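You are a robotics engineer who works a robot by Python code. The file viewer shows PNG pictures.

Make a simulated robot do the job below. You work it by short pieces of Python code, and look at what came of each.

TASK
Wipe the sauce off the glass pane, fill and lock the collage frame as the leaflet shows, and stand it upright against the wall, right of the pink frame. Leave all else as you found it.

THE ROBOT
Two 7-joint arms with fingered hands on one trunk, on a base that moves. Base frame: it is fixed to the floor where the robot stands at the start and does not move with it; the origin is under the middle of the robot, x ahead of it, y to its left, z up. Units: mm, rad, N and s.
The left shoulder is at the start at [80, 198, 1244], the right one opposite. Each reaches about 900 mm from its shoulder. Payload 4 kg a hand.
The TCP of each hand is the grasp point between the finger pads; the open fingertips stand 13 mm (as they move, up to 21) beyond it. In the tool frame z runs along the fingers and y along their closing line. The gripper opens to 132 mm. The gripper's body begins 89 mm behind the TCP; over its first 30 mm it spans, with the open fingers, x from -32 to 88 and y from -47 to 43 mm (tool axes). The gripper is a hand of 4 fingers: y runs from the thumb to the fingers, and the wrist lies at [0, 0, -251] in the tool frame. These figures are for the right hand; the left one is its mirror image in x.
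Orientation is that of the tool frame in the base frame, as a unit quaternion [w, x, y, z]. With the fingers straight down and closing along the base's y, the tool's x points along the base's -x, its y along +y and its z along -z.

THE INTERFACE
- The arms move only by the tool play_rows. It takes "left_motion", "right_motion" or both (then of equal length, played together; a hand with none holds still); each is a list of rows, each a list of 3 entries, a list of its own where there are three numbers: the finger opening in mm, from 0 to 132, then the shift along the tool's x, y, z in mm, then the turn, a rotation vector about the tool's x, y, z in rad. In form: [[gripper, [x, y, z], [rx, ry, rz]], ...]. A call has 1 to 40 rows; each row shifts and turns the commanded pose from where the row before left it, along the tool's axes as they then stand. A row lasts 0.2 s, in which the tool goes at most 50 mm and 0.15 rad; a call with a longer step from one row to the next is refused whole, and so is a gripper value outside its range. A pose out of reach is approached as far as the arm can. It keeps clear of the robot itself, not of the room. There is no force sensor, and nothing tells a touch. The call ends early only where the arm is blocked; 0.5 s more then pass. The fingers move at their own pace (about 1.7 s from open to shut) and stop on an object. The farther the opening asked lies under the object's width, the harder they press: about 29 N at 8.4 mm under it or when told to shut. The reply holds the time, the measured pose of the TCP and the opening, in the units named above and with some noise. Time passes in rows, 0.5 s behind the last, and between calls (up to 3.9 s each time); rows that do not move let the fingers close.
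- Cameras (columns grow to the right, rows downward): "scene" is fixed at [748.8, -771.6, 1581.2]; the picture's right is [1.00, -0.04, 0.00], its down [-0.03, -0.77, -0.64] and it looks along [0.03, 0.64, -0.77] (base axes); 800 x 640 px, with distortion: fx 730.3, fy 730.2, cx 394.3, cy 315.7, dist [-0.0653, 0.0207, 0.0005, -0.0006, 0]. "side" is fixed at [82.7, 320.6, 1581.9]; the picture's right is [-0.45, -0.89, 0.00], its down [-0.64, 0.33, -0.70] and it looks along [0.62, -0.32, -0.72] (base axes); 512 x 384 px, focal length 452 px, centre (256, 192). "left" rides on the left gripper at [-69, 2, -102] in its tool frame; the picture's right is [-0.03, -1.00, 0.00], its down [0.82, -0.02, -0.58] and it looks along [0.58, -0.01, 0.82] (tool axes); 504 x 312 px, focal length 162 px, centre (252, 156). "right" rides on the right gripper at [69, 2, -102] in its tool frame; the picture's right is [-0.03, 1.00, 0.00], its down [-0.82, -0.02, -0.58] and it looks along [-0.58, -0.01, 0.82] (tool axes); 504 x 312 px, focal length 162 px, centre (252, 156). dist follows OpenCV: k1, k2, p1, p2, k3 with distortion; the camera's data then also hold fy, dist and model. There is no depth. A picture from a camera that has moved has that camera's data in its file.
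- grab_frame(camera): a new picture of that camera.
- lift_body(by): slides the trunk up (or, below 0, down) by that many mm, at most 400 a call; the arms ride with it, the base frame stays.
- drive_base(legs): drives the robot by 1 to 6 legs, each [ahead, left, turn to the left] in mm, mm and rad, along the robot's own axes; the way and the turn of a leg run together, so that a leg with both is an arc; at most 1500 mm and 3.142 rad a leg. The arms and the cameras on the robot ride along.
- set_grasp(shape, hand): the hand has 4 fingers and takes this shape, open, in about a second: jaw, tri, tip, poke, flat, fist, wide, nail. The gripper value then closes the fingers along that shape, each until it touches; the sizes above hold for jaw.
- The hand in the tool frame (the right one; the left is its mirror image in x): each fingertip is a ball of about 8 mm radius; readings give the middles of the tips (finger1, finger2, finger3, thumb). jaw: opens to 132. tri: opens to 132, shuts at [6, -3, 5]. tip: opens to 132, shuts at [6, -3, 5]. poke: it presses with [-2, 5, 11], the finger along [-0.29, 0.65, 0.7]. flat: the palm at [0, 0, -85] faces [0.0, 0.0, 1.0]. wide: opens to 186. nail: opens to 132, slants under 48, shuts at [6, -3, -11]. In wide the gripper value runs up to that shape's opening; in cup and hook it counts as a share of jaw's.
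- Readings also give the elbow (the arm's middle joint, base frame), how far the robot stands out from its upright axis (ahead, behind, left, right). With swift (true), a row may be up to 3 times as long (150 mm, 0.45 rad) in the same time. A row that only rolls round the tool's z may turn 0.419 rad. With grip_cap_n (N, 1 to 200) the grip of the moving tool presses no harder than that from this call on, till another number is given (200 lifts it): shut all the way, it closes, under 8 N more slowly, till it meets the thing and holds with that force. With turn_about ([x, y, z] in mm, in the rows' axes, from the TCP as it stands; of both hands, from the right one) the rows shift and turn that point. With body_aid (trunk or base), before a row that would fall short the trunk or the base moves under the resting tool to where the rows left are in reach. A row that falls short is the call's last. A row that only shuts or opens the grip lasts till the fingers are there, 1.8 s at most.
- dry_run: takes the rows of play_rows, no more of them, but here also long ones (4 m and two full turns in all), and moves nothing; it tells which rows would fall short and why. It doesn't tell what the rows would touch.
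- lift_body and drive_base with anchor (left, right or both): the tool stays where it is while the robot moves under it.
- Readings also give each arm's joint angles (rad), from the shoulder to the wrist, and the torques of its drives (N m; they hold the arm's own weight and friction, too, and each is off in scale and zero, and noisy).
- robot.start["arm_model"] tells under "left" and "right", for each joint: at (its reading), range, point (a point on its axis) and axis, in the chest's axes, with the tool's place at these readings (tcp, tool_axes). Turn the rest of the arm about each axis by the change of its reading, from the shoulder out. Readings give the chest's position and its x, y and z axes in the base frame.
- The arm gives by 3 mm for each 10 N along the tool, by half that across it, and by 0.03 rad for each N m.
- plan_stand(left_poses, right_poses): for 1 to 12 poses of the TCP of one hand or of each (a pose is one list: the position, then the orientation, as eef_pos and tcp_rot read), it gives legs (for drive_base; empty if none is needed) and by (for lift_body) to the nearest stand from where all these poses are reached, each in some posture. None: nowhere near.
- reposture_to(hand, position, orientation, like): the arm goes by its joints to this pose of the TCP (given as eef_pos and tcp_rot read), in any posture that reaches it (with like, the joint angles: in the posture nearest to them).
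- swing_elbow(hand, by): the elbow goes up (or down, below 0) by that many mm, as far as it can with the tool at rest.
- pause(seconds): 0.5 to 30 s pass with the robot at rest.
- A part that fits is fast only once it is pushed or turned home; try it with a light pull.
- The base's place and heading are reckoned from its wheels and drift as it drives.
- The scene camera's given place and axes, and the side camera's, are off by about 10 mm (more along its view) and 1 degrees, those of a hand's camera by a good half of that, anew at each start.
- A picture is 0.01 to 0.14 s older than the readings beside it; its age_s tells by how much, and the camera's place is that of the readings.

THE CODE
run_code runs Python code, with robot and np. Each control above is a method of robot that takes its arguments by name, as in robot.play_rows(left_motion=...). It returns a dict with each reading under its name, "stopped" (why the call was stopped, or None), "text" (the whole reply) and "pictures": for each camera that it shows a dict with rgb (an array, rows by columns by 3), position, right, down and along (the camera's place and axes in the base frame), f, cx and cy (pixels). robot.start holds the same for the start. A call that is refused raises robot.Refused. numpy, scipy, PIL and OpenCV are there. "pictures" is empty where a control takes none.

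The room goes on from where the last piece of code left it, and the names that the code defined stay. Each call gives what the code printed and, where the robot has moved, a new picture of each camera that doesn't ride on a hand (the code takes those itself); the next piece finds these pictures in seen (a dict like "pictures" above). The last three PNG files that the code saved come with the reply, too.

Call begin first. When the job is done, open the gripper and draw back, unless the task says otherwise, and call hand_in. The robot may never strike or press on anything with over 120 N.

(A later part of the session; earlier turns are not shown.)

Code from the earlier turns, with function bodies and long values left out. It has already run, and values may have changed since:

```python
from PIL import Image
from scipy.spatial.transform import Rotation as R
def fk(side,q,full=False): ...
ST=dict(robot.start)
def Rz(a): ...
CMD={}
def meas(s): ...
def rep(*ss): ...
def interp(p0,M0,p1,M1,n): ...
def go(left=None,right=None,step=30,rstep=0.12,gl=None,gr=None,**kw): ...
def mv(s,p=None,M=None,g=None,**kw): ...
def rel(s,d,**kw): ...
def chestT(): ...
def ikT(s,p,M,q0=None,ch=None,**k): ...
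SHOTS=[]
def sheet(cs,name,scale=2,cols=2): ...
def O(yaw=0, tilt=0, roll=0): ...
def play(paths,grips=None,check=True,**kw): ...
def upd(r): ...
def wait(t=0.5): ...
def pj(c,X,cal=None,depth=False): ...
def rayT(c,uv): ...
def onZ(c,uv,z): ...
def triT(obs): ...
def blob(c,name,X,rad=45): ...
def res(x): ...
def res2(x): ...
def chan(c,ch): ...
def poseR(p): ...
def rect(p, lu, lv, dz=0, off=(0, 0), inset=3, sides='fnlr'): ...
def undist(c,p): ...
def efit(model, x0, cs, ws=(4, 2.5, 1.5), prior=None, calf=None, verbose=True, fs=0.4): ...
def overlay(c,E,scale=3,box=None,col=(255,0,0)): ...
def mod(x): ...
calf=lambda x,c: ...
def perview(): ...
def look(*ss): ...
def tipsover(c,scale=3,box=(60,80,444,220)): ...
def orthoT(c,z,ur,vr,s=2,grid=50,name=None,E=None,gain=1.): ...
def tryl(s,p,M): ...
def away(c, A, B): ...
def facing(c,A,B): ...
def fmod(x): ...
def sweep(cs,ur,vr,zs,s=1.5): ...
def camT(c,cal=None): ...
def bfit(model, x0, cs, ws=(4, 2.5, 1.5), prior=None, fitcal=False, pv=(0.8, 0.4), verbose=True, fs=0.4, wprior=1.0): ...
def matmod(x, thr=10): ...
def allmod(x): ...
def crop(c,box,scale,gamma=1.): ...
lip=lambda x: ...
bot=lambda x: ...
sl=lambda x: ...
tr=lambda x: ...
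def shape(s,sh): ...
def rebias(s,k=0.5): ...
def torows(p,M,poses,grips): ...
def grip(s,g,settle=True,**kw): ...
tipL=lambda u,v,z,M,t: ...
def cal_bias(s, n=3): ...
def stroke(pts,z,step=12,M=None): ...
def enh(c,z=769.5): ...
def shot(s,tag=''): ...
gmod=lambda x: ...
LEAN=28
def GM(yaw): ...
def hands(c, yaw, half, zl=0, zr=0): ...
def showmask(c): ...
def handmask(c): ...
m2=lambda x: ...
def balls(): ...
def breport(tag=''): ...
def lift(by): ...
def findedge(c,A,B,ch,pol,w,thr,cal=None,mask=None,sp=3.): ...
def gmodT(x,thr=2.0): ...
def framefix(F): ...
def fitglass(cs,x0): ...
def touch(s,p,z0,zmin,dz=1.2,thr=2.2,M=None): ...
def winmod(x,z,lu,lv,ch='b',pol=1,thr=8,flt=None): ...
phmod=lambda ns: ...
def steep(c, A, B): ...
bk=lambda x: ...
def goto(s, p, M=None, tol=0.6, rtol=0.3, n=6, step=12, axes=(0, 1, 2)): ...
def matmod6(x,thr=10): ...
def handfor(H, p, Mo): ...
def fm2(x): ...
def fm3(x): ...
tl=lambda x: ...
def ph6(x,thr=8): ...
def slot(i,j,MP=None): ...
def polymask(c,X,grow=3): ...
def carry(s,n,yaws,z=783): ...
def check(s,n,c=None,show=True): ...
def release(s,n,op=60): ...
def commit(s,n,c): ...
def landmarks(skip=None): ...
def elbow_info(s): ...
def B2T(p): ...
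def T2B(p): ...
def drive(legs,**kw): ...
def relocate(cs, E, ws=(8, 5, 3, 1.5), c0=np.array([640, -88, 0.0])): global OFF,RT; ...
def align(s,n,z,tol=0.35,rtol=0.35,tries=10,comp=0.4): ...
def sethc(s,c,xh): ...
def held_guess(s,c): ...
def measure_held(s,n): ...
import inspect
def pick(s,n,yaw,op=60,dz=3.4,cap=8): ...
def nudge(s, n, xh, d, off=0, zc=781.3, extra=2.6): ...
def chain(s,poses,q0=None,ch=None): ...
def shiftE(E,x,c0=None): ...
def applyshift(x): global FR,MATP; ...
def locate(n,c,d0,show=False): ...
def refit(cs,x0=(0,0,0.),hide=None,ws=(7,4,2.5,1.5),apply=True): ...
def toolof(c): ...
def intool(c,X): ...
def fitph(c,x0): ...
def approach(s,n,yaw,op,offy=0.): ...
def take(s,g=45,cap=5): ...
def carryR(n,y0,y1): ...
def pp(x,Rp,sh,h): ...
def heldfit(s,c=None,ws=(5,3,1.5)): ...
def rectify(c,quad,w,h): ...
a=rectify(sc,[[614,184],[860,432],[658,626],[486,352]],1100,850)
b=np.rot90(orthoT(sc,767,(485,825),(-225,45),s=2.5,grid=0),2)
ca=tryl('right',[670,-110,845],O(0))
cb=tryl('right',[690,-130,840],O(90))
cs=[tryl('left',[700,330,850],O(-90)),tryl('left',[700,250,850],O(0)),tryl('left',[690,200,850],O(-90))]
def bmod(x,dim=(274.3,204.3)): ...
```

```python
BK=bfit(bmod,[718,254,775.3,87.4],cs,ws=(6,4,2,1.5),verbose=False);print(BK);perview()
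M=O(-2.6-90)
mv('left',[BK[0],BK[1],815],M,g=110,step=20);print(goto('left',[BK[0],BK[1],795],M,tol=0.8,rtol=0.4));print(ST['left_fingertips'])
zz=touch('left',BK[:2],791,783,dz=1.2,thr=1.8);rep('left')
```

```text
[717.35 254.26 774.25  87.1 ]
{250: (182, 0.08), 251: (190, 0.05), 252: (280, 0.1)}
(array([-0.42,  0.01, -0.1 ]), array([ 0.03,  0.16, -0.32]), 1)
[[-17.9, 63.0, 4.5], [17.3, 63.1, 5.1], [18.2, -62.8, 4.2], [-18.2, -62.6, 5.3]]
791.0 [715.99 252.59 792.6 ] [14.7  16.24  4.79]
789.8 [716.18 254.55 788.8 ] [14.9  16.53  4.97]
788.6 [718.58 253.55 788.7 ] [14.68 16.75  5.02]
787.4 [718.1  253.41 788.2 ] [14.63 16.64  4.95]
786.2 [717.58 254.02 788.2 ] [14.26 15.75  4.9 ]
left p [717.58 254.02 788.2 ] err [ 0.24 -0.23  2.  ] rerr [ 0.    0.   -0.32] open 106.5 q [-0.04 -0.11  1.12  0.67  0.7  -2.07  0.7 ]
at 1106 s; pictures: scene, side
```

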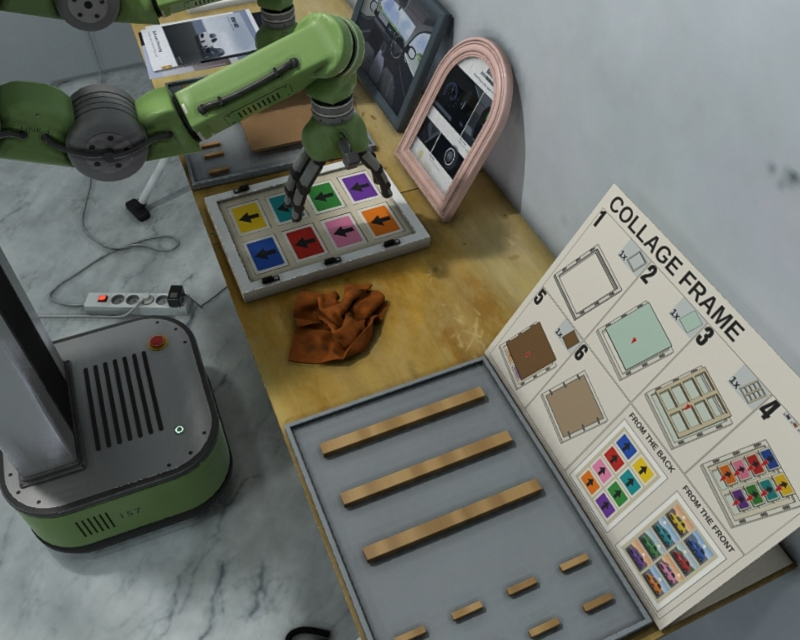

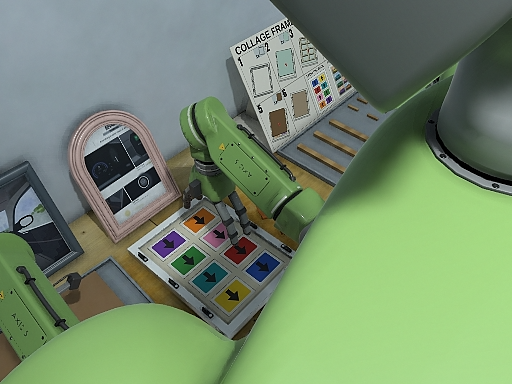

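```python
p0=np.array([BK[0],BK[1],785.2])
play({'left':[(p0+[-d,0,0],M) for d in np.r_[0,np.arange(2,42,3.)]]});rep('left');c1=look('left')[0]
rel('left',[0,0,40],step=8);c2=look('left')[0]
c3=tryl('left',[730,250,850],O(0))
BK2=bfit(bmod,BK+[-40,0,0,0],[c2,c3],ws=(8,5,3,1.5),verbose=False,prior=lambda x:(x[2]-775.2)/0.3);print(BK2);perview()
sheet([crop(c,(0,0,504,312),1.7,0.9) for c in (c1,c2,c3)],'a.png',1,2)
```

```text
left p [675.42 253.33 786.2 ] err [-0.93 -0.93  1.  ] rerr [ 0.03 -0.25  0.25] open 109.9 q [-0.05 -0.33  1.24  0.79  0.71 -2.09  0.73]
[677.42 255.89 775.1   87.26]
{255: (54, 0.04), 256: (38, 0.03)}
at 1116 s; pictures: scene, side, a.png
```

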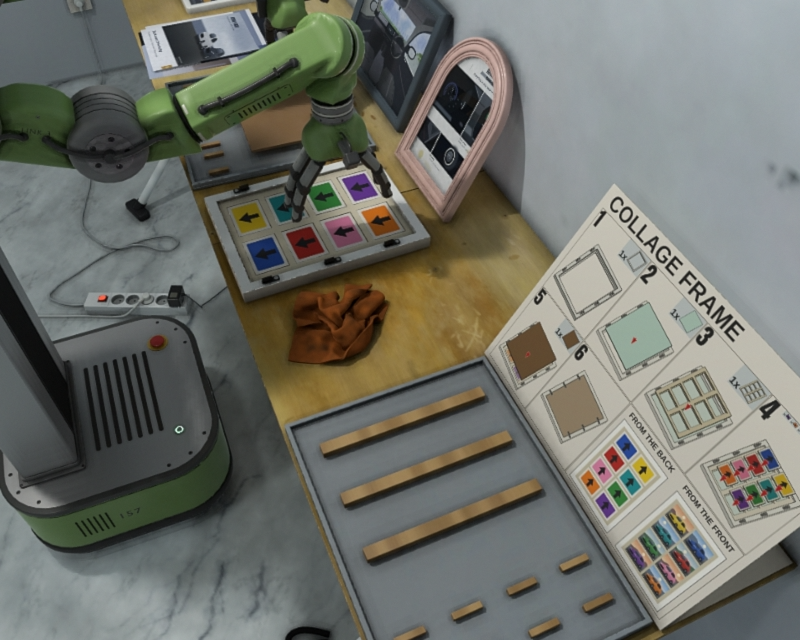

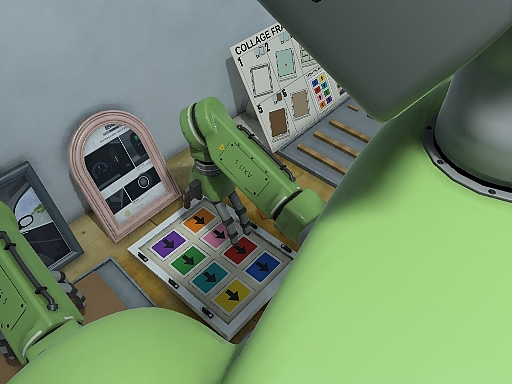

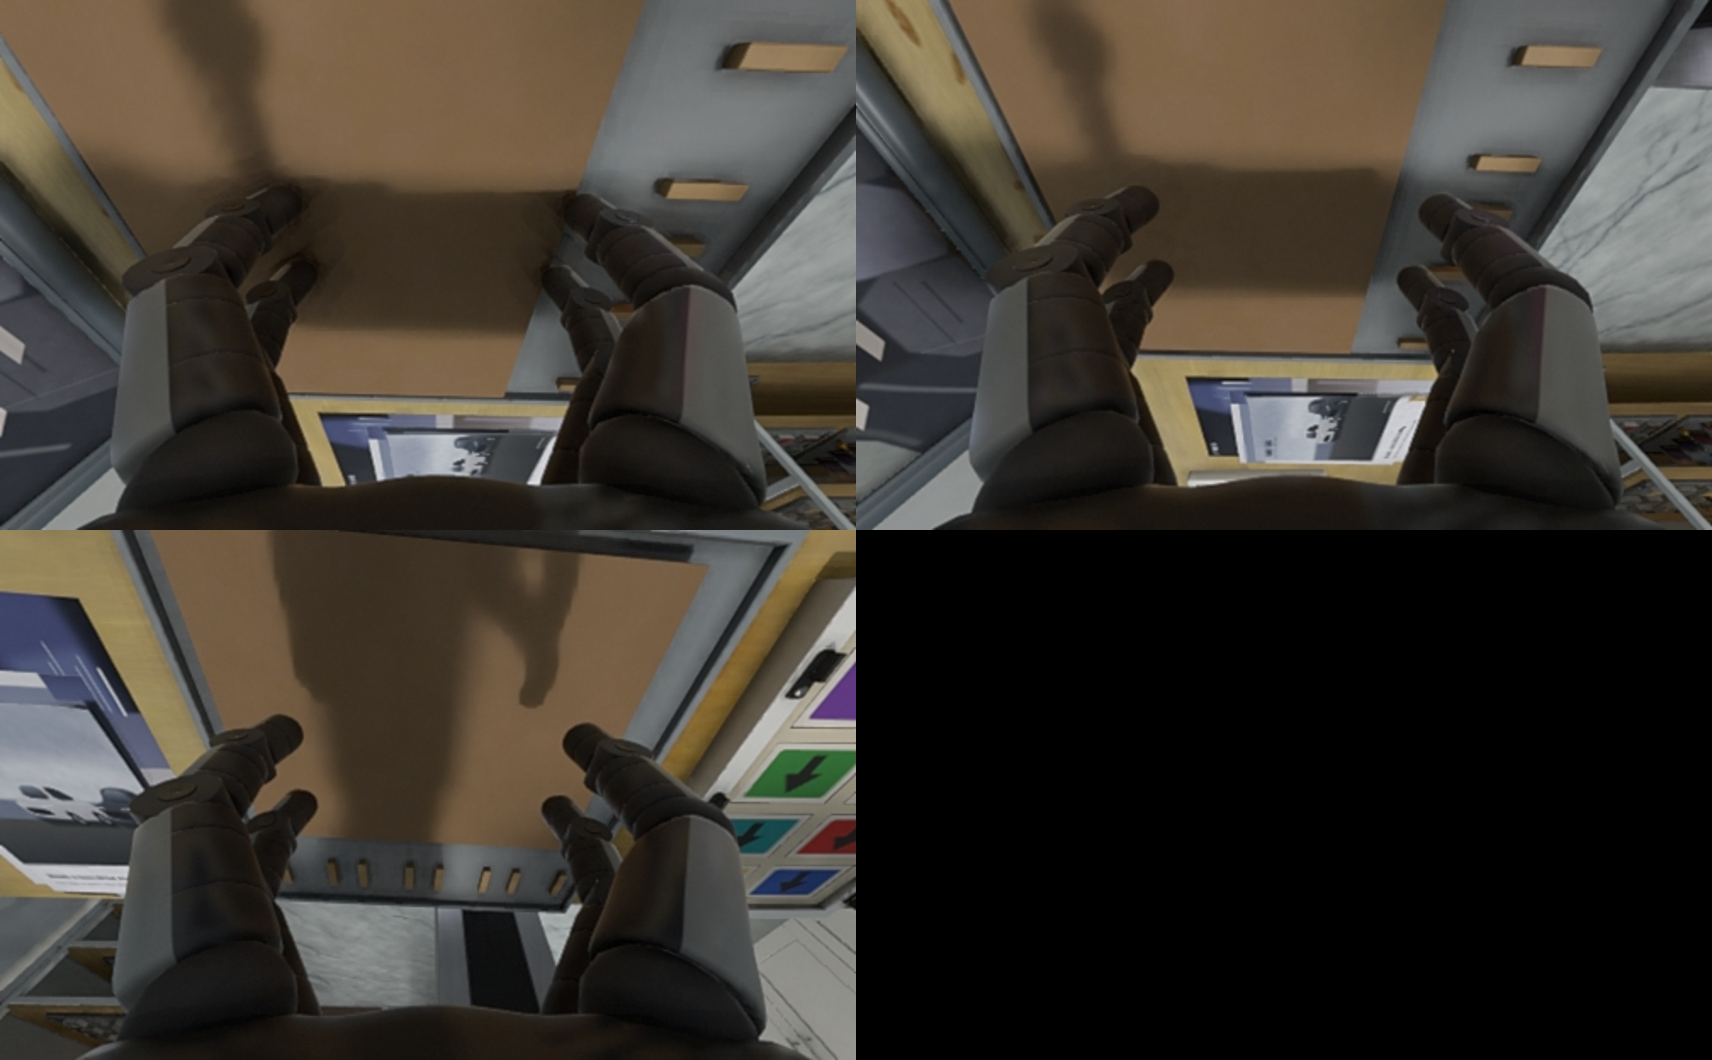

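```python
BK2=bfit(bmod,BK,[c2,c3],ws=(8,5,3,1.5),verbose=False,prior=lambda x:(x[2]-775.2)/0.3);print(BK2);perview()
ca=tryl('left',[600,254,815],O(-180,-20)) if False else None
cs2=[tryl('left',[715,130,820],O(-90)),tryl('left',[640,230,820],O(-180))]
sheet([crop(c,(40,0,464,220),2.0,0.7) for c in cs2 if c]+[crop(c3,(40,0,504,120),1.8,0.6)],'a.png',1,2)
```

```text
[717.16 254.46 774.94  87.12]
{255: (192, 0.08), 256: (188, 0.05)}
at 1124 s; pictures: scene, side, a.png
```

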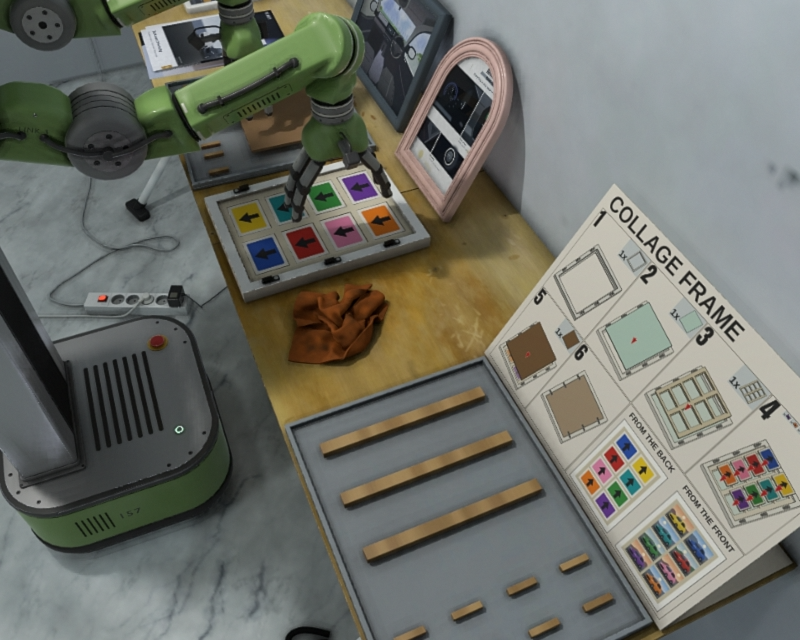

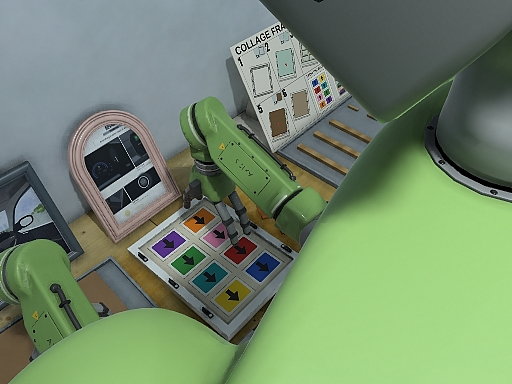

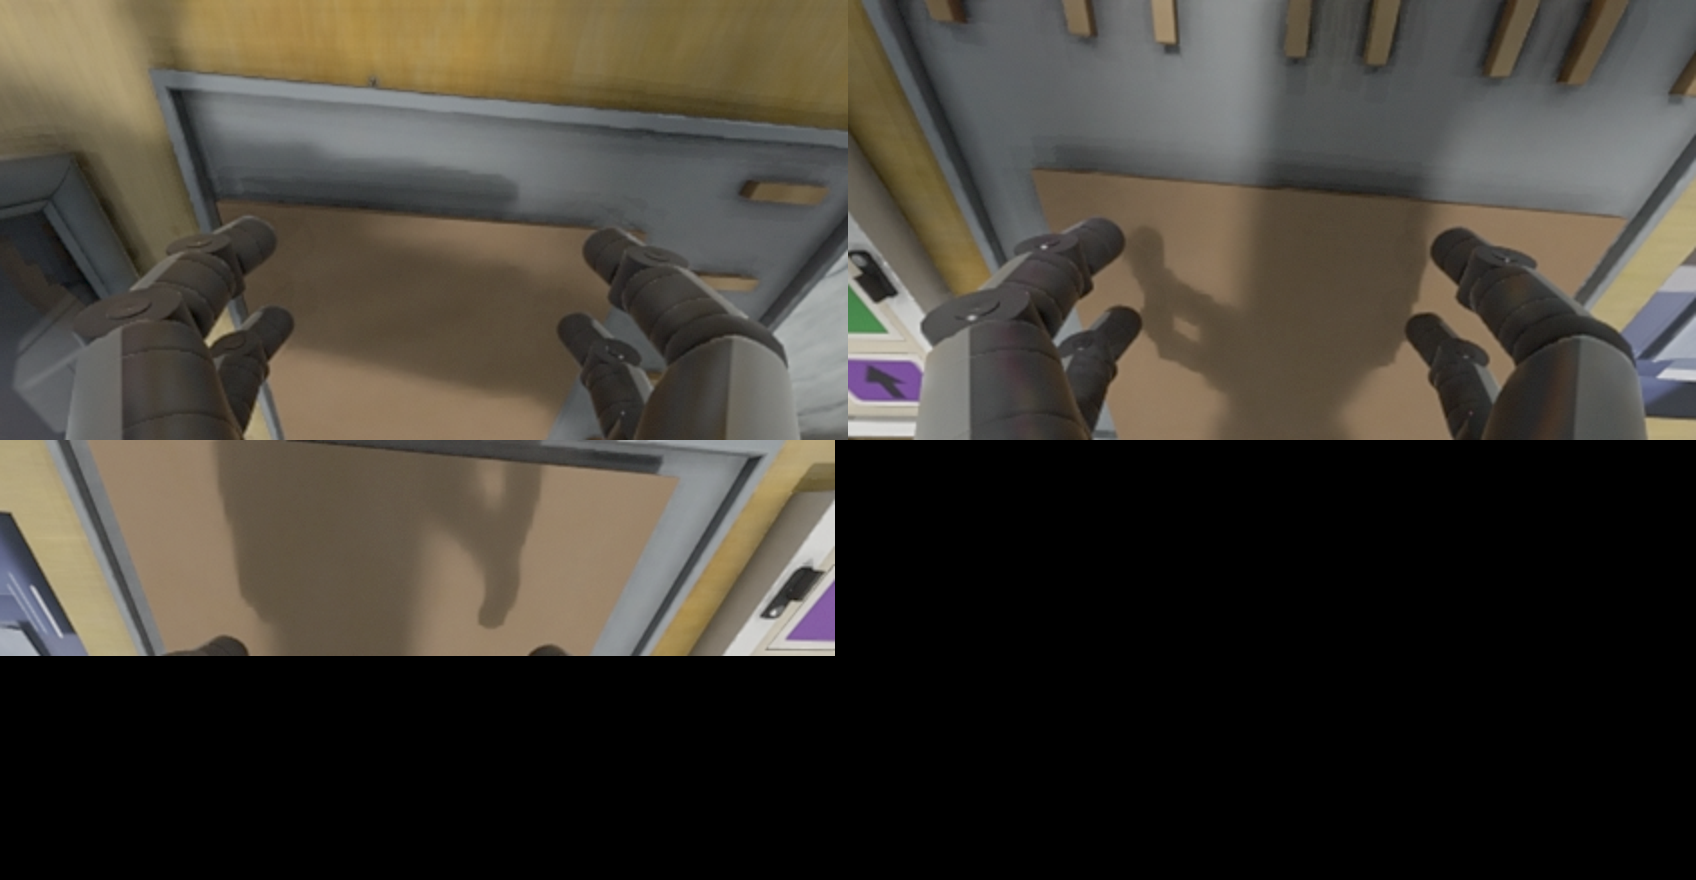

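```python
def vh(c,yaw,half,z):
    # upright hands; the inner pair of tips touches at half (ball centres)
    n=Rz(yaw)@np.array([0,1.,0]);M=Rz(yaw)@O(-90);c=np.array([c[0],c[1],z])
    return dict(left=(c+n*(half+18),M),right=(c-n*(half+18),M))
def test(seq,dz=0,du=0,dv=0):
    c,C=chestT();ch=(c+[du,dv,dz],C)
    for s in ('left','right'):
        q=np.array(ST[s+'_joint angles']);p0,M0=CMD[s];p0=p0+[du,dv,dz];out=[]
        for P in seq:
            p,M=P[s];n=max(2,int(np.linalg.norm(p-p0)/40),int(R.from_matrix(M0.T@M).magnitude()/0.2));w=0
            for pp_,MM in interp(p0,M0,p,M,n): q,e=ikT(s,pp_,MM,q,ch);w=max(w,e)
            sh=ch[0]+C@np.array([78,198 if s=='left' else -198,0])*[0,1,0]
            out.append((round(w),round(np.linalg.norm(p-251*M[:,2]-sh)),np.round(q[[1,4,5,6]],2).tolist()));p0,M0=p,M
        print(s,out)
print(ST['chest position'],chestT()[0],LEAN)
for dz in (0,40):
    print('dz',dz)
    test([vh([717,254],-3,145,777),vh([682,254],-48,145,777),vh([682,254],-58,145,777)],dz)
    test([hands([682,254,769],42,108),hands([682,254,769],32,108),hands([682,254,800],0,108),hands([655,-90,783],1,108)],dz)
```

```text
[146.7, 141.2, 1264.9] [ 186.41   81.61 1264.9 ] 28
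dz 0
left [(0, 605, [0.05, 0.66, -2.0, 0.31]), (0, 666, [0.45, 0.61, -1.89, -0.39]), (0, 679, [0.55, 0.59, -1.85, -0.54])]
right [(43, 610, [0.06, 2.58, 1.64, -2.97]), (0, 515, [-0.46, 2.56, 1.83, -2.16]), (0, 515, [-0.44, 2.55, 1.85, -1.92])]
left [(0, 459, [-0.84, 1.01, -1.76, 0.8]), (0, 489, [-0.67, 1.09, -1.88, 0.68]), (0, 578, [-0.11, 1.26, -2.25, 0.44]), (0, 549, [-0.31, 0.97, -1.71, 0.9])]
right [(29, 721, [1.0, 2.83, 2.14, 2.07]), (25, 689, [0.87, 2.83, 2.18, 2.23]), (13, 569, [0.46, 2.83, 2.17, 2.87]), (3, 564, [0.52, 2.37, 2.83, 1.62])]
dz 40
left [(0, 622, [0.1, 0.6, -1.87, 0.25]), (0, 681, [0.52, 0.54, -1.74, -0.46]), (0, 694, [0.64, 0.51, -1.69, -0.61])]
right [(32, 627, [0.14, 2.63, 1.56, -2.97]), (0, 534, [-0.41, 2.62, 1.7, -2.1]), (0, 534, [-0.39, 2.62, 1.71, -1.86])]
left [(0, 483, [-0.76, 0.98, -1.66, 0.72]), (0, 512, [-0.6, 1.04, -1.78, 0.6]), (0, 595, [-0.06, 1.19, -2.14, 0.34]), (0, 569, [-0.26, 0.94, -1.61, 0.82])]
right [(50, 737, [0.82, 2.83, 2.09, 2.09]), (46, 705, [0.71, 2.83, 2.12, 2.25]), (33, 586, [0.39, 2.83, 2.1, 2.9]), (18, 583, [0.41, 2.57, 2.57, 1.79])]
at 1124 s; pictures: none, as the robot has not moved
```

```python
def vh(c,yaw,half,z):
    n=Rz(yaw)@np.array([0,1.,0]);c=np.array([c[0],c[1],z])
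    return dict(left=(c+n*(half+18),Rz(yaw)@O(-90)),right=(c-n*(half+18),Rz(yaw)@O(90)))
def test(seq,dz=0,du=0,dv=0,sides=('left','right'),q0={}):
    c,C=chestT();ch=(c+[du,dv,dz],C)
    for s in sides:
        q=np.array(q0.get(s,ST[s+'_joint angles']));p0,M0=CMD[s];p0=p0+[du,dv,dz];out=[]
        if s in q0: pc,Mc=fk(s,q);p0,M0=ch[0]+C@pc,C@Mc
        for P in seq:
            p,M=P[s];n=max(2,int(np.linalg.norm(p-p0)/40),int(R.from_matrix(M0.T@M).magnitude()/0.2));w=0
            for pp_,MM in interp(p0,M0,p,M,n): q,e=ikT(s,pp_,MM,q,ch);w=max(w,e)
            sh=ch[0]+C@np.array([78,198 if s=='left' else -198,0])
            out.append((round(w),round(np.linalg.norm(p-251*M[:,2]-sh)),np.round(q[[1,4,5,6]],2).tolist()));p0,M0=p,M
        print(s,out)
test([vh([717,254],-3,145,777),vh([682,254],-48,145,777),vh([682,254],42,110,777),vh([682,254],0,110,777)],30)
mid=dict(right=(np.array([680,0,850.]),O(0)),left=(np.array([680,350,850.]),O(-90)))
seq=[mid,hands([682,254,769],0,108),hands([682,254,800],0,108),hands([655,80,800],1,108),hands([655,-90,800],1,108),hands([655,-90,783],1,108)]
for dz,dv in ((-30,0),(-30,50),(-50,0),(-50,40)):
    print(dz,dv);test(seq,dz,0,dv)
print('other wrist');test(seq,0,0,0,('right',),{'right':[0,0,1,0.8,0.7,-2,0.5]});test(seq,0,0,0,('right',),{'right':[0,0,1,0.8,-0.7,2,0.5]})
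```

```text
left [(0, 549, [0.09, 0.61, -1.9, 0.26]), (0, 606, [0.5, 0.55, -1.78, -0.44]), (0, 430, [-0.67, 0.63, -1.94, 1.15]), (0, 505, [-0.19, 0.64, -1.95, 0.39])]
right [(0, 560, [0.21, 2.48, 2.0, -0.17]), (0, 478, [-0.18, 2.37, 2.19, 0.79]), (0, 634, [0.8, 2.65, 1.65, -0.73]), (0, 553, [0.15, 2.49, 1.97, -0.12])]
-30 0
left [(0, 441, [-0.32, 0.87, -2.35, 0.7]), (0, 511, [-0.11, 1.25, -2.23, 0.42]), (0, 498, [-0.13, 1.31, -2.31, 0.5]), (0, 434, [-0.53, 1.19, -2.06, 0.73]), (0, 462, [-0.36, 1.01, -1.8, 0.97]), (0, 469, [-0.35, 0.99, -1.76, 0.94])]
right [(0, 454, [-0.07, 1.91, 2.79, 0.62]), (5, 504, [0.46, 2.83, 2.17, 2.87]), (0, 491, [0.47, 2.78, 2.28, 2.84]), (0, 444, [0.31, 2.44, 2.82, 2.1]), (0, 481, [-0.07, 2.38, 2.82, 1.62]), (0, 488, [-0.04, 2.43, 2.75, 1.67])]
-30 50
left [(0, 435, [-0.36, 0.87, -2.34, 0.81]), (0, 495, [-0.21, 1.24, -2.18, 0.49]), (0, 482, [-0.23, 1.29, -2.26, 0.57]), (0, 436, [-0.52, 1.14, -1.99, 0.81]), (0, 481, [-0.23, 0.96, -1.74, 1.04]), (0, 488, [-0.22, 0.94, -1.7, 1.01])]
right [(0, 443, [-0.13, 1.91, 2.79, 0.5]), (0, 491, [0.27, 2.83, 2.23, 2.74]), (0, 477, [0.27, 2.75, 2.37, 2.69]), (0, 449, [0.02, 2.42, 2.83, 1.94]), (0, 502, [0.01, 2.35, 2.83, 1.5]), (0, 509, [0.04, 2.4, 2.76, 1.55])]
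-50 0
left [(0, 435, [-0.32, 0.91, -2.4, 0.74]), (0, 503, [-0.12, 1.28, -2.28, 0.47]), (0, 490, [-0.13, 1.34, -2.36, 0.54]), (0, 426, [-0.54, 1.23, -2.13, 0.79]), (0, 453, [-0.36, 1.04, -1.86, 1.02]), (0, 460, [-0.35, 1.02, -1.82, 0.99])]
right [(0, 448, [-0.1, 1.87, 2.83, 0.58]), (0, 496, [0.31, 2.82, 2.21, 2.86]), (0, 483, [0.31, 2.75, 2.34, 2.82]), (0, 435, [0.03, 2.43, 2.83, 2.09]), (0, 473, [-0.13, 2.37, 2.83, 1.62]), (0, 480, [-0.1, 2.42, 2.77, 1.66])]
-50 40
left [(0, 430, [-0.35, 0.91, -2.4, 0.83]), (0, 489, [-0.21, 1.28, -2.25, 0.53]), (0, 477, [-0.22, 1.34, -2.33, 0.61]), (0, 426, [-0.54, 1.18, -2.06, 0.84]), (0, 469, [-0.27, 0.99, -1.8, 1.07]), (0, 475, [-0.26, 0.97, -1.76, 1.03])]
right [(0, 439, [-0.15, 1.87, 2.83, 0.48]), (0, 484, [0.25, 2.79, 2.29, 2.75]), (0, 472, [0.26, 2.71, 2.42, 2.69]), (0, 439, [-0.09, 2.43, 2.82, 1.98]), (0, 490, [-0.06, 2.35, 2.83, 1.52]), (0, 496, [-0.04, 2.4, 2.77, 1.56])]
other wrist
right [(0, 463, [-0.15, 0.95, -2.46, -0.34]), (0, 519, [-0.09, 0.99, -1.72, 0.87]), (0, 504, [-0.12, 1.02, -1.81, 0.94]), (0, 458, [-0.4, 1.21, -2.11, 0.73]), (0, 494, [-0.2, 1.33, -2.35, 0.51]), (0, 502, [-0.18, 1.3, -2.31, 0.46])]
right [(146, 463, [1.52, 2.61, 1.74, 1.31]), (157, 519, [1.49, 2.83, 1.57, 2.97]), (156, 504, [1.54, 2.83, 1.62, 2.97]), (198, 458, [1.44, 2.83, 1.57, 2.97]), (218, 494, [1.43, 2.83, 1.96, 1.9]), (117, 502, [1.41, 2.83, 1.93, 1.92])]
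at 1124 s; pictures: none, as the robot has not moved
```

```python
BK=np.r_[BK2[:2],775.2,BK2[3]]
mv('left',[690,330,850],O(-92),g=90,step=25);print(lift(30))
P=vh(BK,BK[3]-90,154,815)
mv('right',[700,0,850],P['right'][1],g=90,step=25)
go(**P,step=20);rebias('left',0.5);rebias('right',0.5)
P=vh(BK,BK[3]-90,154,780.5);go(**P,step=6);rep()
cs=look();sheet([crop(c,(0,0,504,260),1.7,0.8) for c in cs],'a.png',1,2)
```

```text
29.09999999999991
left p [723.62 425.19 780.4 ] err [-2.17 -1.05 -0.1 ] rerr [ 0.22 -0.13 -0.37] open 90.3 q [ 0.32  0.08  0.94  0.53  0.6  -1.88  0.24]
right p [708.66  83.4  780.5 ] err [ 0.13  0.72 -0.  ] rerr [-0.03 -0.16 -0.21] open 89.7 q [-0.43  0.17  0.66  0.81  2.48  2.   -0.18]
at 1134 s; pictures: scene, side, a.png
```

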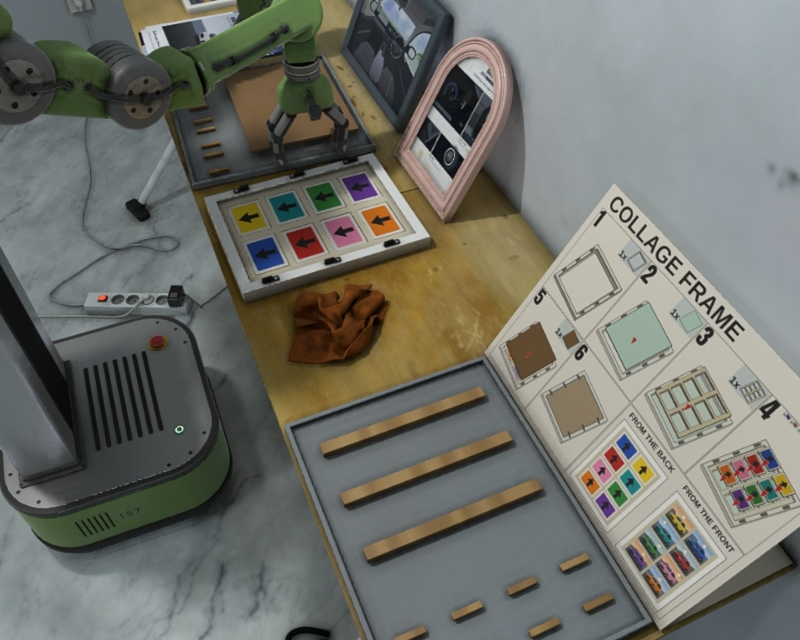

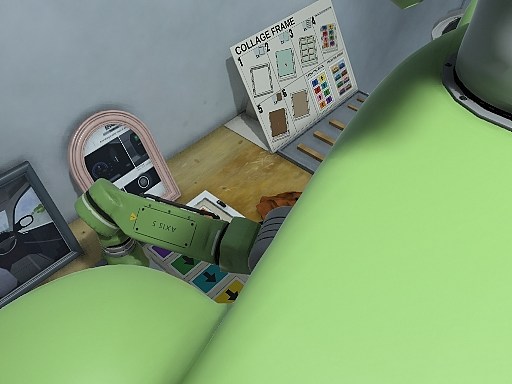

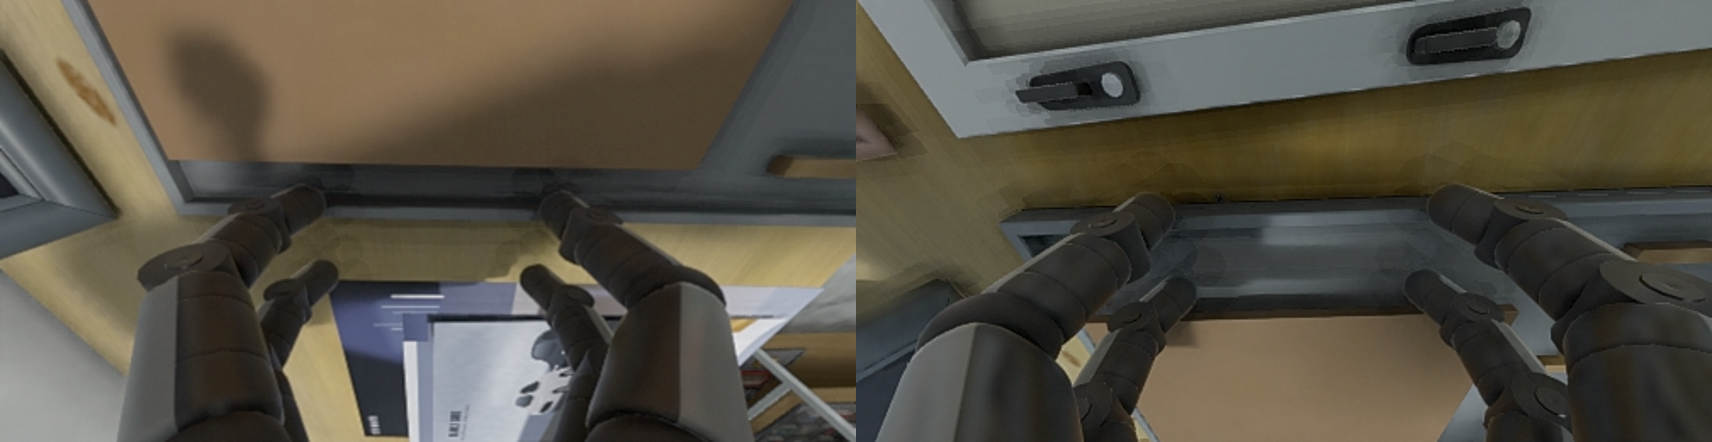

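```python
def play2(Ps,**kw): play({s:[P[s] for P in Ps] for s in ('left','right')},**kw)
y0=BK[3]-90;c0=BK[:2].copy()
Ps=[vh(c0,y0,h,780.2) for h in (151,148,146,144.5,143.3,142.5)]+[vh(c0+[-30*f,0],y0-10*f,142.5,780.2) for f in np.linspace(0.05,1,14)]
play2(Ps);rep()
cs=look();B1=bfit(bmod,[c0[0]-30,c0[1],775.2,BK[3]-10],cs,ws=(8,5,3,1.5),verbose=False,prior=lambda x:(x[2]-775.2)/0.3);print(B1);perview()
sheet([crop(c,(0,0,504,260),1.7,0.8) for c in cs],'a.png',1,2)
```

```text
left p [723.31 411.97 783.8 ] err [0.39 1.05 3.6 ] rerr [ 0.11 -0.2  -0.07] open 90.9 q [ 0.29  0.04  0.96  0.56  0.61 -1.9   0.1 ]
right p [652.02  96.91 778.3 ] err [ 0.64 -1.08 -1.9 ] rerr [0.26 0.01 0.  ] open 90.1 q [-0.51 -0.03  0.74  0.98  2.43  2.09  0.02]
[689.39 254.25 775.09  76.98]
{261: (128, 0.06), 262: (111, 0.1)}
at 1139 s; pictures: scene, side, a.png
```

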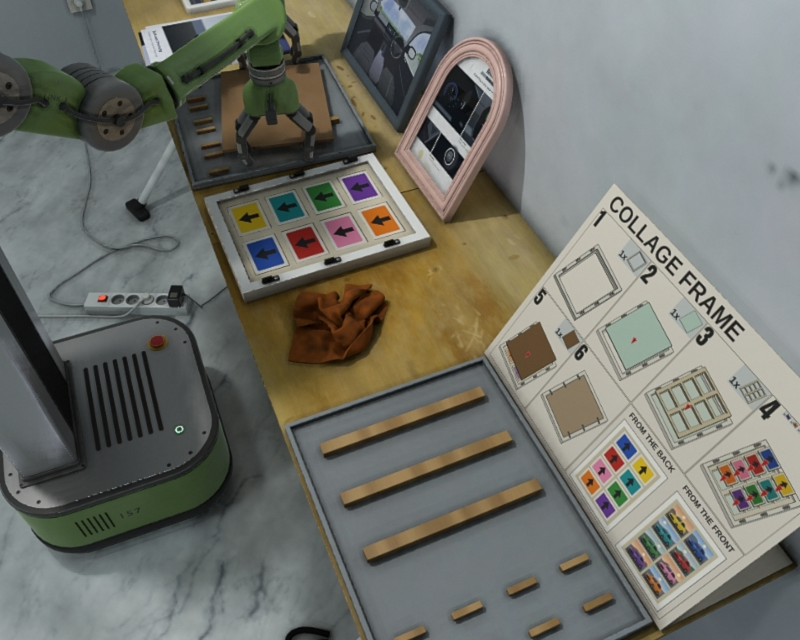

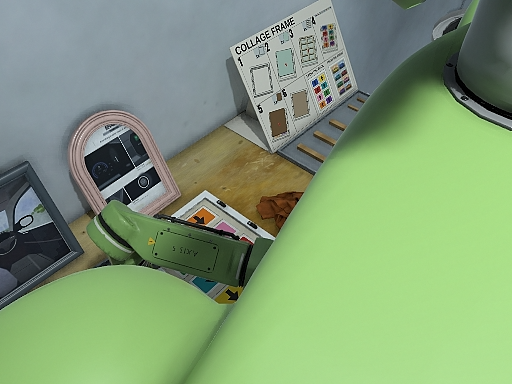

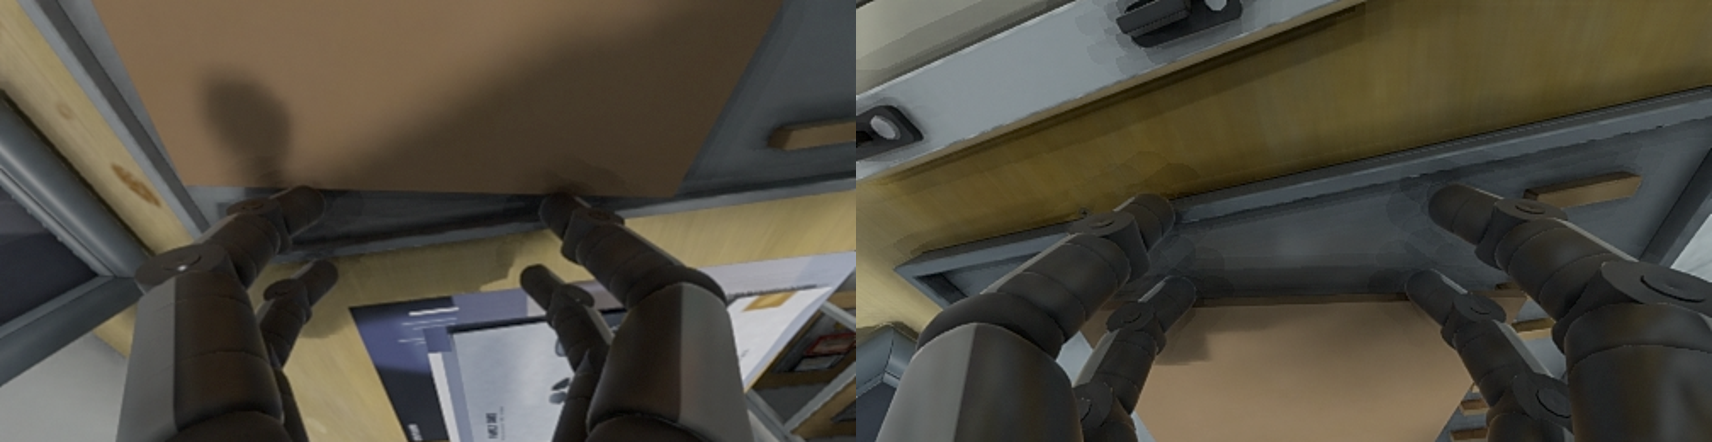

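```python
def vh2(c,yaw,half,zl,zr):
    P=vh(c,yaw,half,zl);P['right']=(P['right'][0]+[0,0,zr-zl],P['right'][1]);return P
c1=c0+[-30,0]
Ps=[vh2(c1,y0-10-38*f,142.5,778.2,781.8) for f in np.linspace(0.02,1,26)]
play2(Ps);rep()
play2([vh2(c1,y0-48,h,z,z+3) for h,z in ((145,778.5),(149,779),(152,785),(152,800),(152,820))])
cs=look();B1=bfit(bmod,[c1[0]+2,c1[1],775.2,BK[3]-48],cs,ws=(8,5,3,1.5),verbose=False,prior=lambda x:(x[2]-775.2)/0.3);print(B1);perview()
sheet([overlay(c,bmod(B1),1.7,(0,0,504,260)) for c in cs],'a.png',1,2)
```

```text
left p [813.57 354.22 781.9 ] err [ 1.9  -1.51  3.7 ] rerr [ 0.36 -0.06  0.04] open 91.4 q [ 0.14  0.55  0.52  0.38  0.53 -1.74 -0.49]
right p [560.58 153.19 778.8 ] err [-2.07  0.   -3.  ] rerr [ 0.06  0.36 -0.12] open 91.1 q [-0.74 -0.15  0.71  1.2   2.37  2.2   0.85]
[686.99 253.42 775.02  38.94]
{263: (159, 0.09), 264: (84, 0.17)}
at 1147 s; pictures: scene, side, a.png
```

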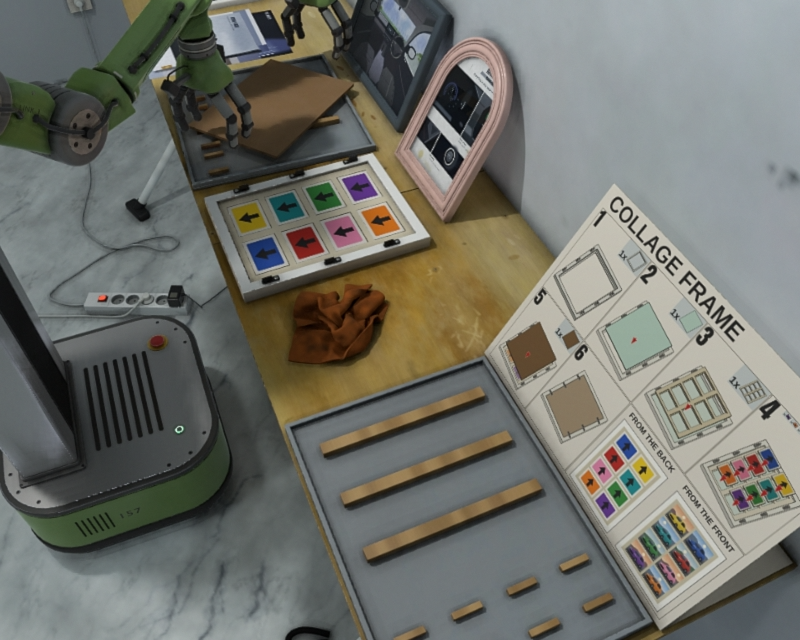

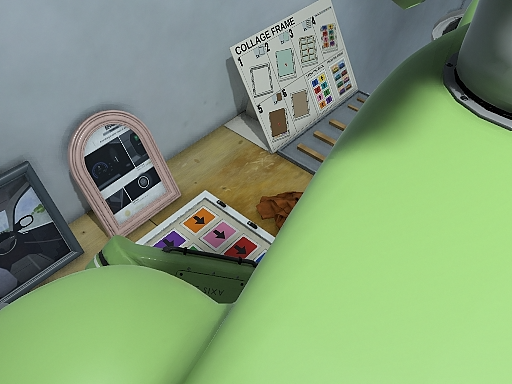

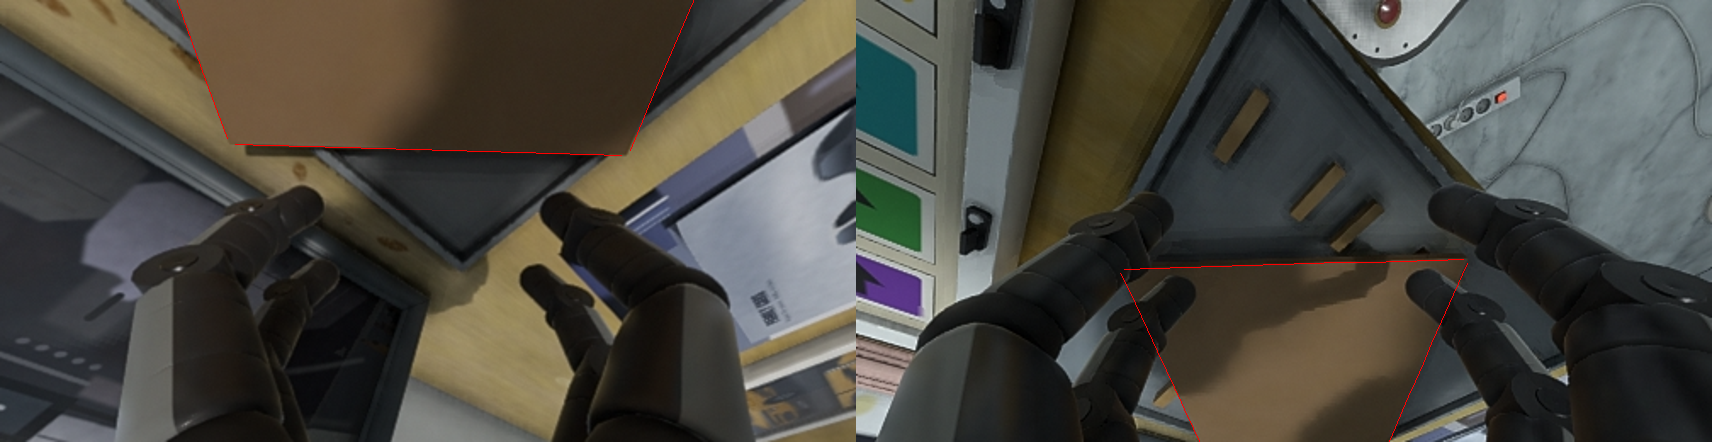

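```python
c1=B1[:2].copy();y1=B1[3]
play2([vh2(c1,y0-48+(y1-y0+48)*f,152-30*f,825,825) for f in np.linspace(0.06,1,17)]);rep()
cs=look();sc=shot('scene')
sheet([orthoT(c,769.2,(540,880),(80,430),s=2.2,grid=50,gain=1.4) for c in cs]+[orthoT(seen['scene'],769.2,(540,880),(40,390),s=2.2,grid=50)],'a.png',1,2)
```

```text
left p [597.31 362.03 825.5 ] err [-1.68 -0.28  0.5 ] rerr [ 0.16  0.03 -0.01] open 90.2 q [ 0.25 -0.73  1.51  0.9   0.7  -2.07  1.14]
right p [774.62 144.6  824.6 ] err [-0.37  0.06 -0.4 ] rerr [0.  0.  0.1] open 91.0 q [-0.48  0.66  0.47  0.39  2.56  1.84 -0.79]
Traceback (most recent call last):
  File "code140", line 4, in <module>
    sheet([orthoT(c,769.2,(540,880),(80,430),s=2.2,grid=50,gain=1.4) for c in cs]+[orthoT(seen['scene'],769.2,(540,880),(40,390),s=2.2,grid=50)],'a.png',1,2)
                                                                                   ~~~~~~^^^^^^^^^^^^^^^^^^^^^^^^^^^^^^^^^^^^^^^^^^^^^^^^^^^^^^
  File "code20", line 5, in orthoT
    uv,dz=pj(c,np.stack([U,V,np.full_like(U,z)],-1).reshape(-1,3),depth=True);uv[dz<5]=-10
          ~~^^^^^^^^^^^^^^^^^^^^^^^^^^^^^^^^^^^^^^^^^^^^^^^^^^^^^^^^^^^^^^^^^
  File "code14", line 10, in pj
    C,Rc=camT(c,cal);Y=(np.atleast_2d(X)-C)@Rc.T
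         ~~~~^^^^^^^
  File "code23", line 3, in camT
    cal=(CAL[c['side']]+c.get('dv',0)) if cal is None else cal
             ~^^^^^^^^
KeyError: 'side'
at 1152 s; pictures: scene, side
```

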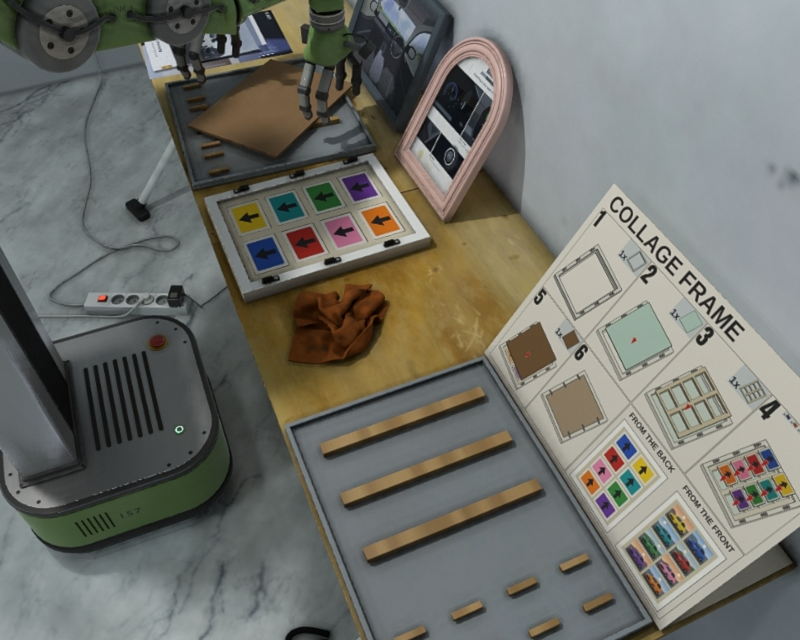

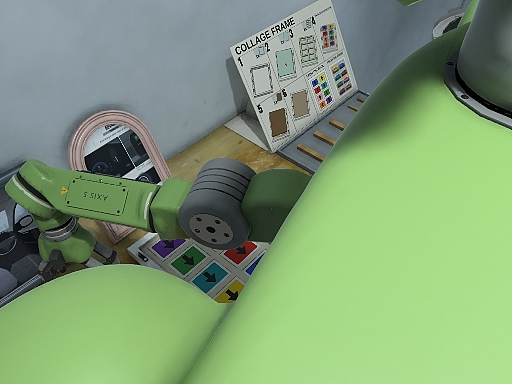

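```python
sheet([orthoT(c,769.2,(540,880),(80,430),s=2.2,grid=50,gain=1.4) for c in cs],'a.png',1,2)
```

```text
at 1152 s; pictures: a.png
```

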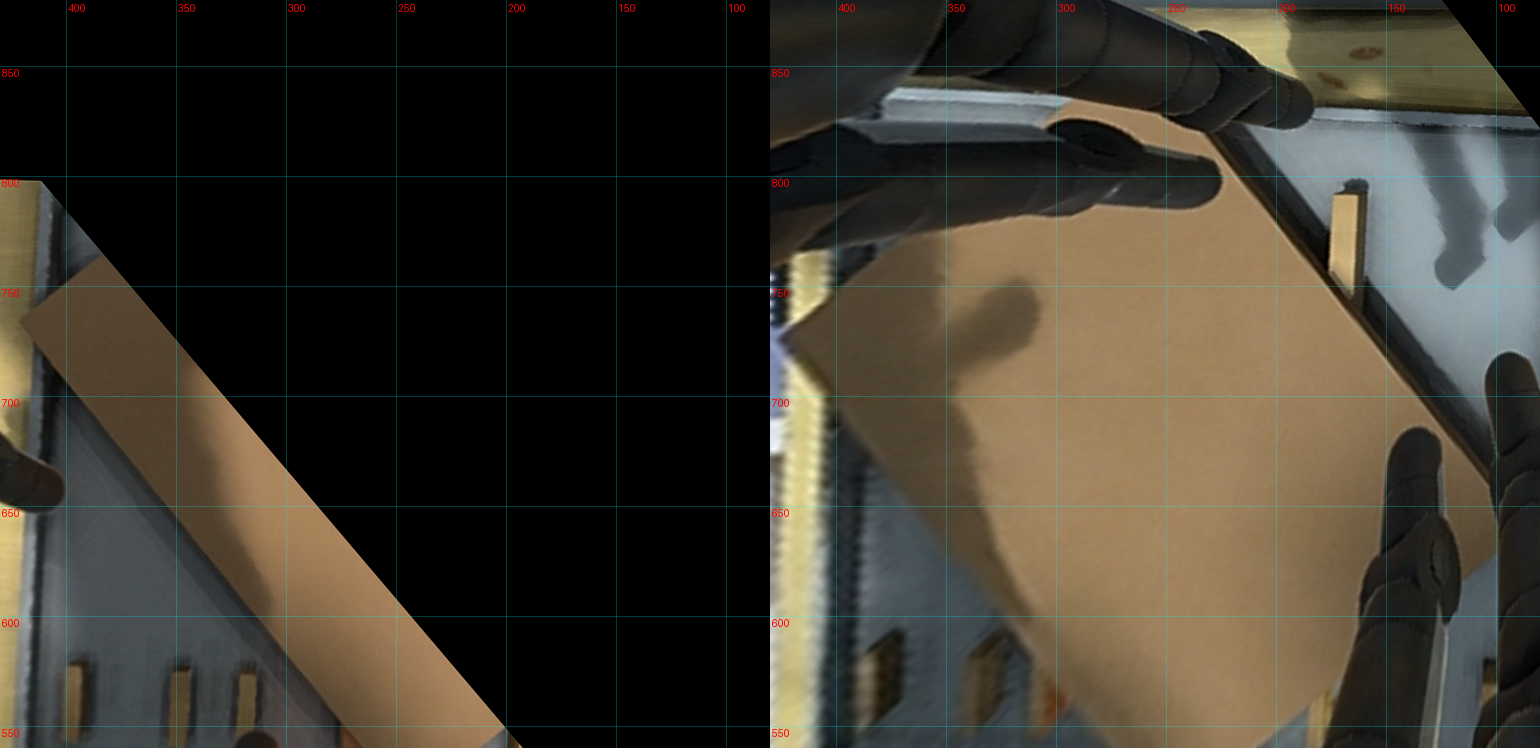

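```python
def vh3(c,yaw,half,zl,zr,sh=32):
    P=vh2(c,yaw,half,zl,zr);P['right']=(P['right'][0]+Rz(yaw)@np.array([sh,0,0.]),P['right'][1]);return P
B1=bfit(bmod,B1,cs+SHOTS[263:265],ws=(5,3,1.5),verbose=False,prior=lambda x:(x[2]-775.2)/0.3);print(B1);c1=B1[:2].copy();y1=B1[3]
try:
    go(**vh3(c1,y1,117,810,810),step=10,gr=132);wait(0.8)
    go(**vh3(c1,y1,117,780.3,780.3),step=6);rep()
    Ps=[vh3(c1,y1,h,779.5,780.8) for h in (114,112,110.5,109,108)]+[vh3(c1,y1*(1-f)+1.0*f,108,779,781.5) for f in np.linspace(0.03,1,26)]
    play2(Ps);rep()
    play2([vh3(c1,1,h,z,z+2) for h,z in ((111,779),(115,780),(118,786),(118,800),(118,820))])
except RuntimeError as e: print(e)
cs=look();B2=bfit(bmod,[c1[0],c1[1],775.2,1],cs,ws=(8,5,3,1.5),verbose=False,prior=lambda x:(x[2]-775.2)/0.3);print(B2);perview()
sheet([overlay(c,bmod(B2),1.7,(0,0,504,260)) for c in cs],'a.png',1,2)
```

```text
[687.59 252.91 774.88  38.96]
DRY: right hand would fall short: row 4 (row 4: the arm is stretched; short by 5.0 mm and 0.0 rad; the last pose is in reach with the trunk moved by -50.0 mm; with body_aid the robot looks for a place from which the rows are in reach)
left 
[683.6  251.37 775.19   1.16]
{268: (25, 0.43), 269: (9, 0.6)}
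at 1152 s; pictures: scene, side, a.png
```

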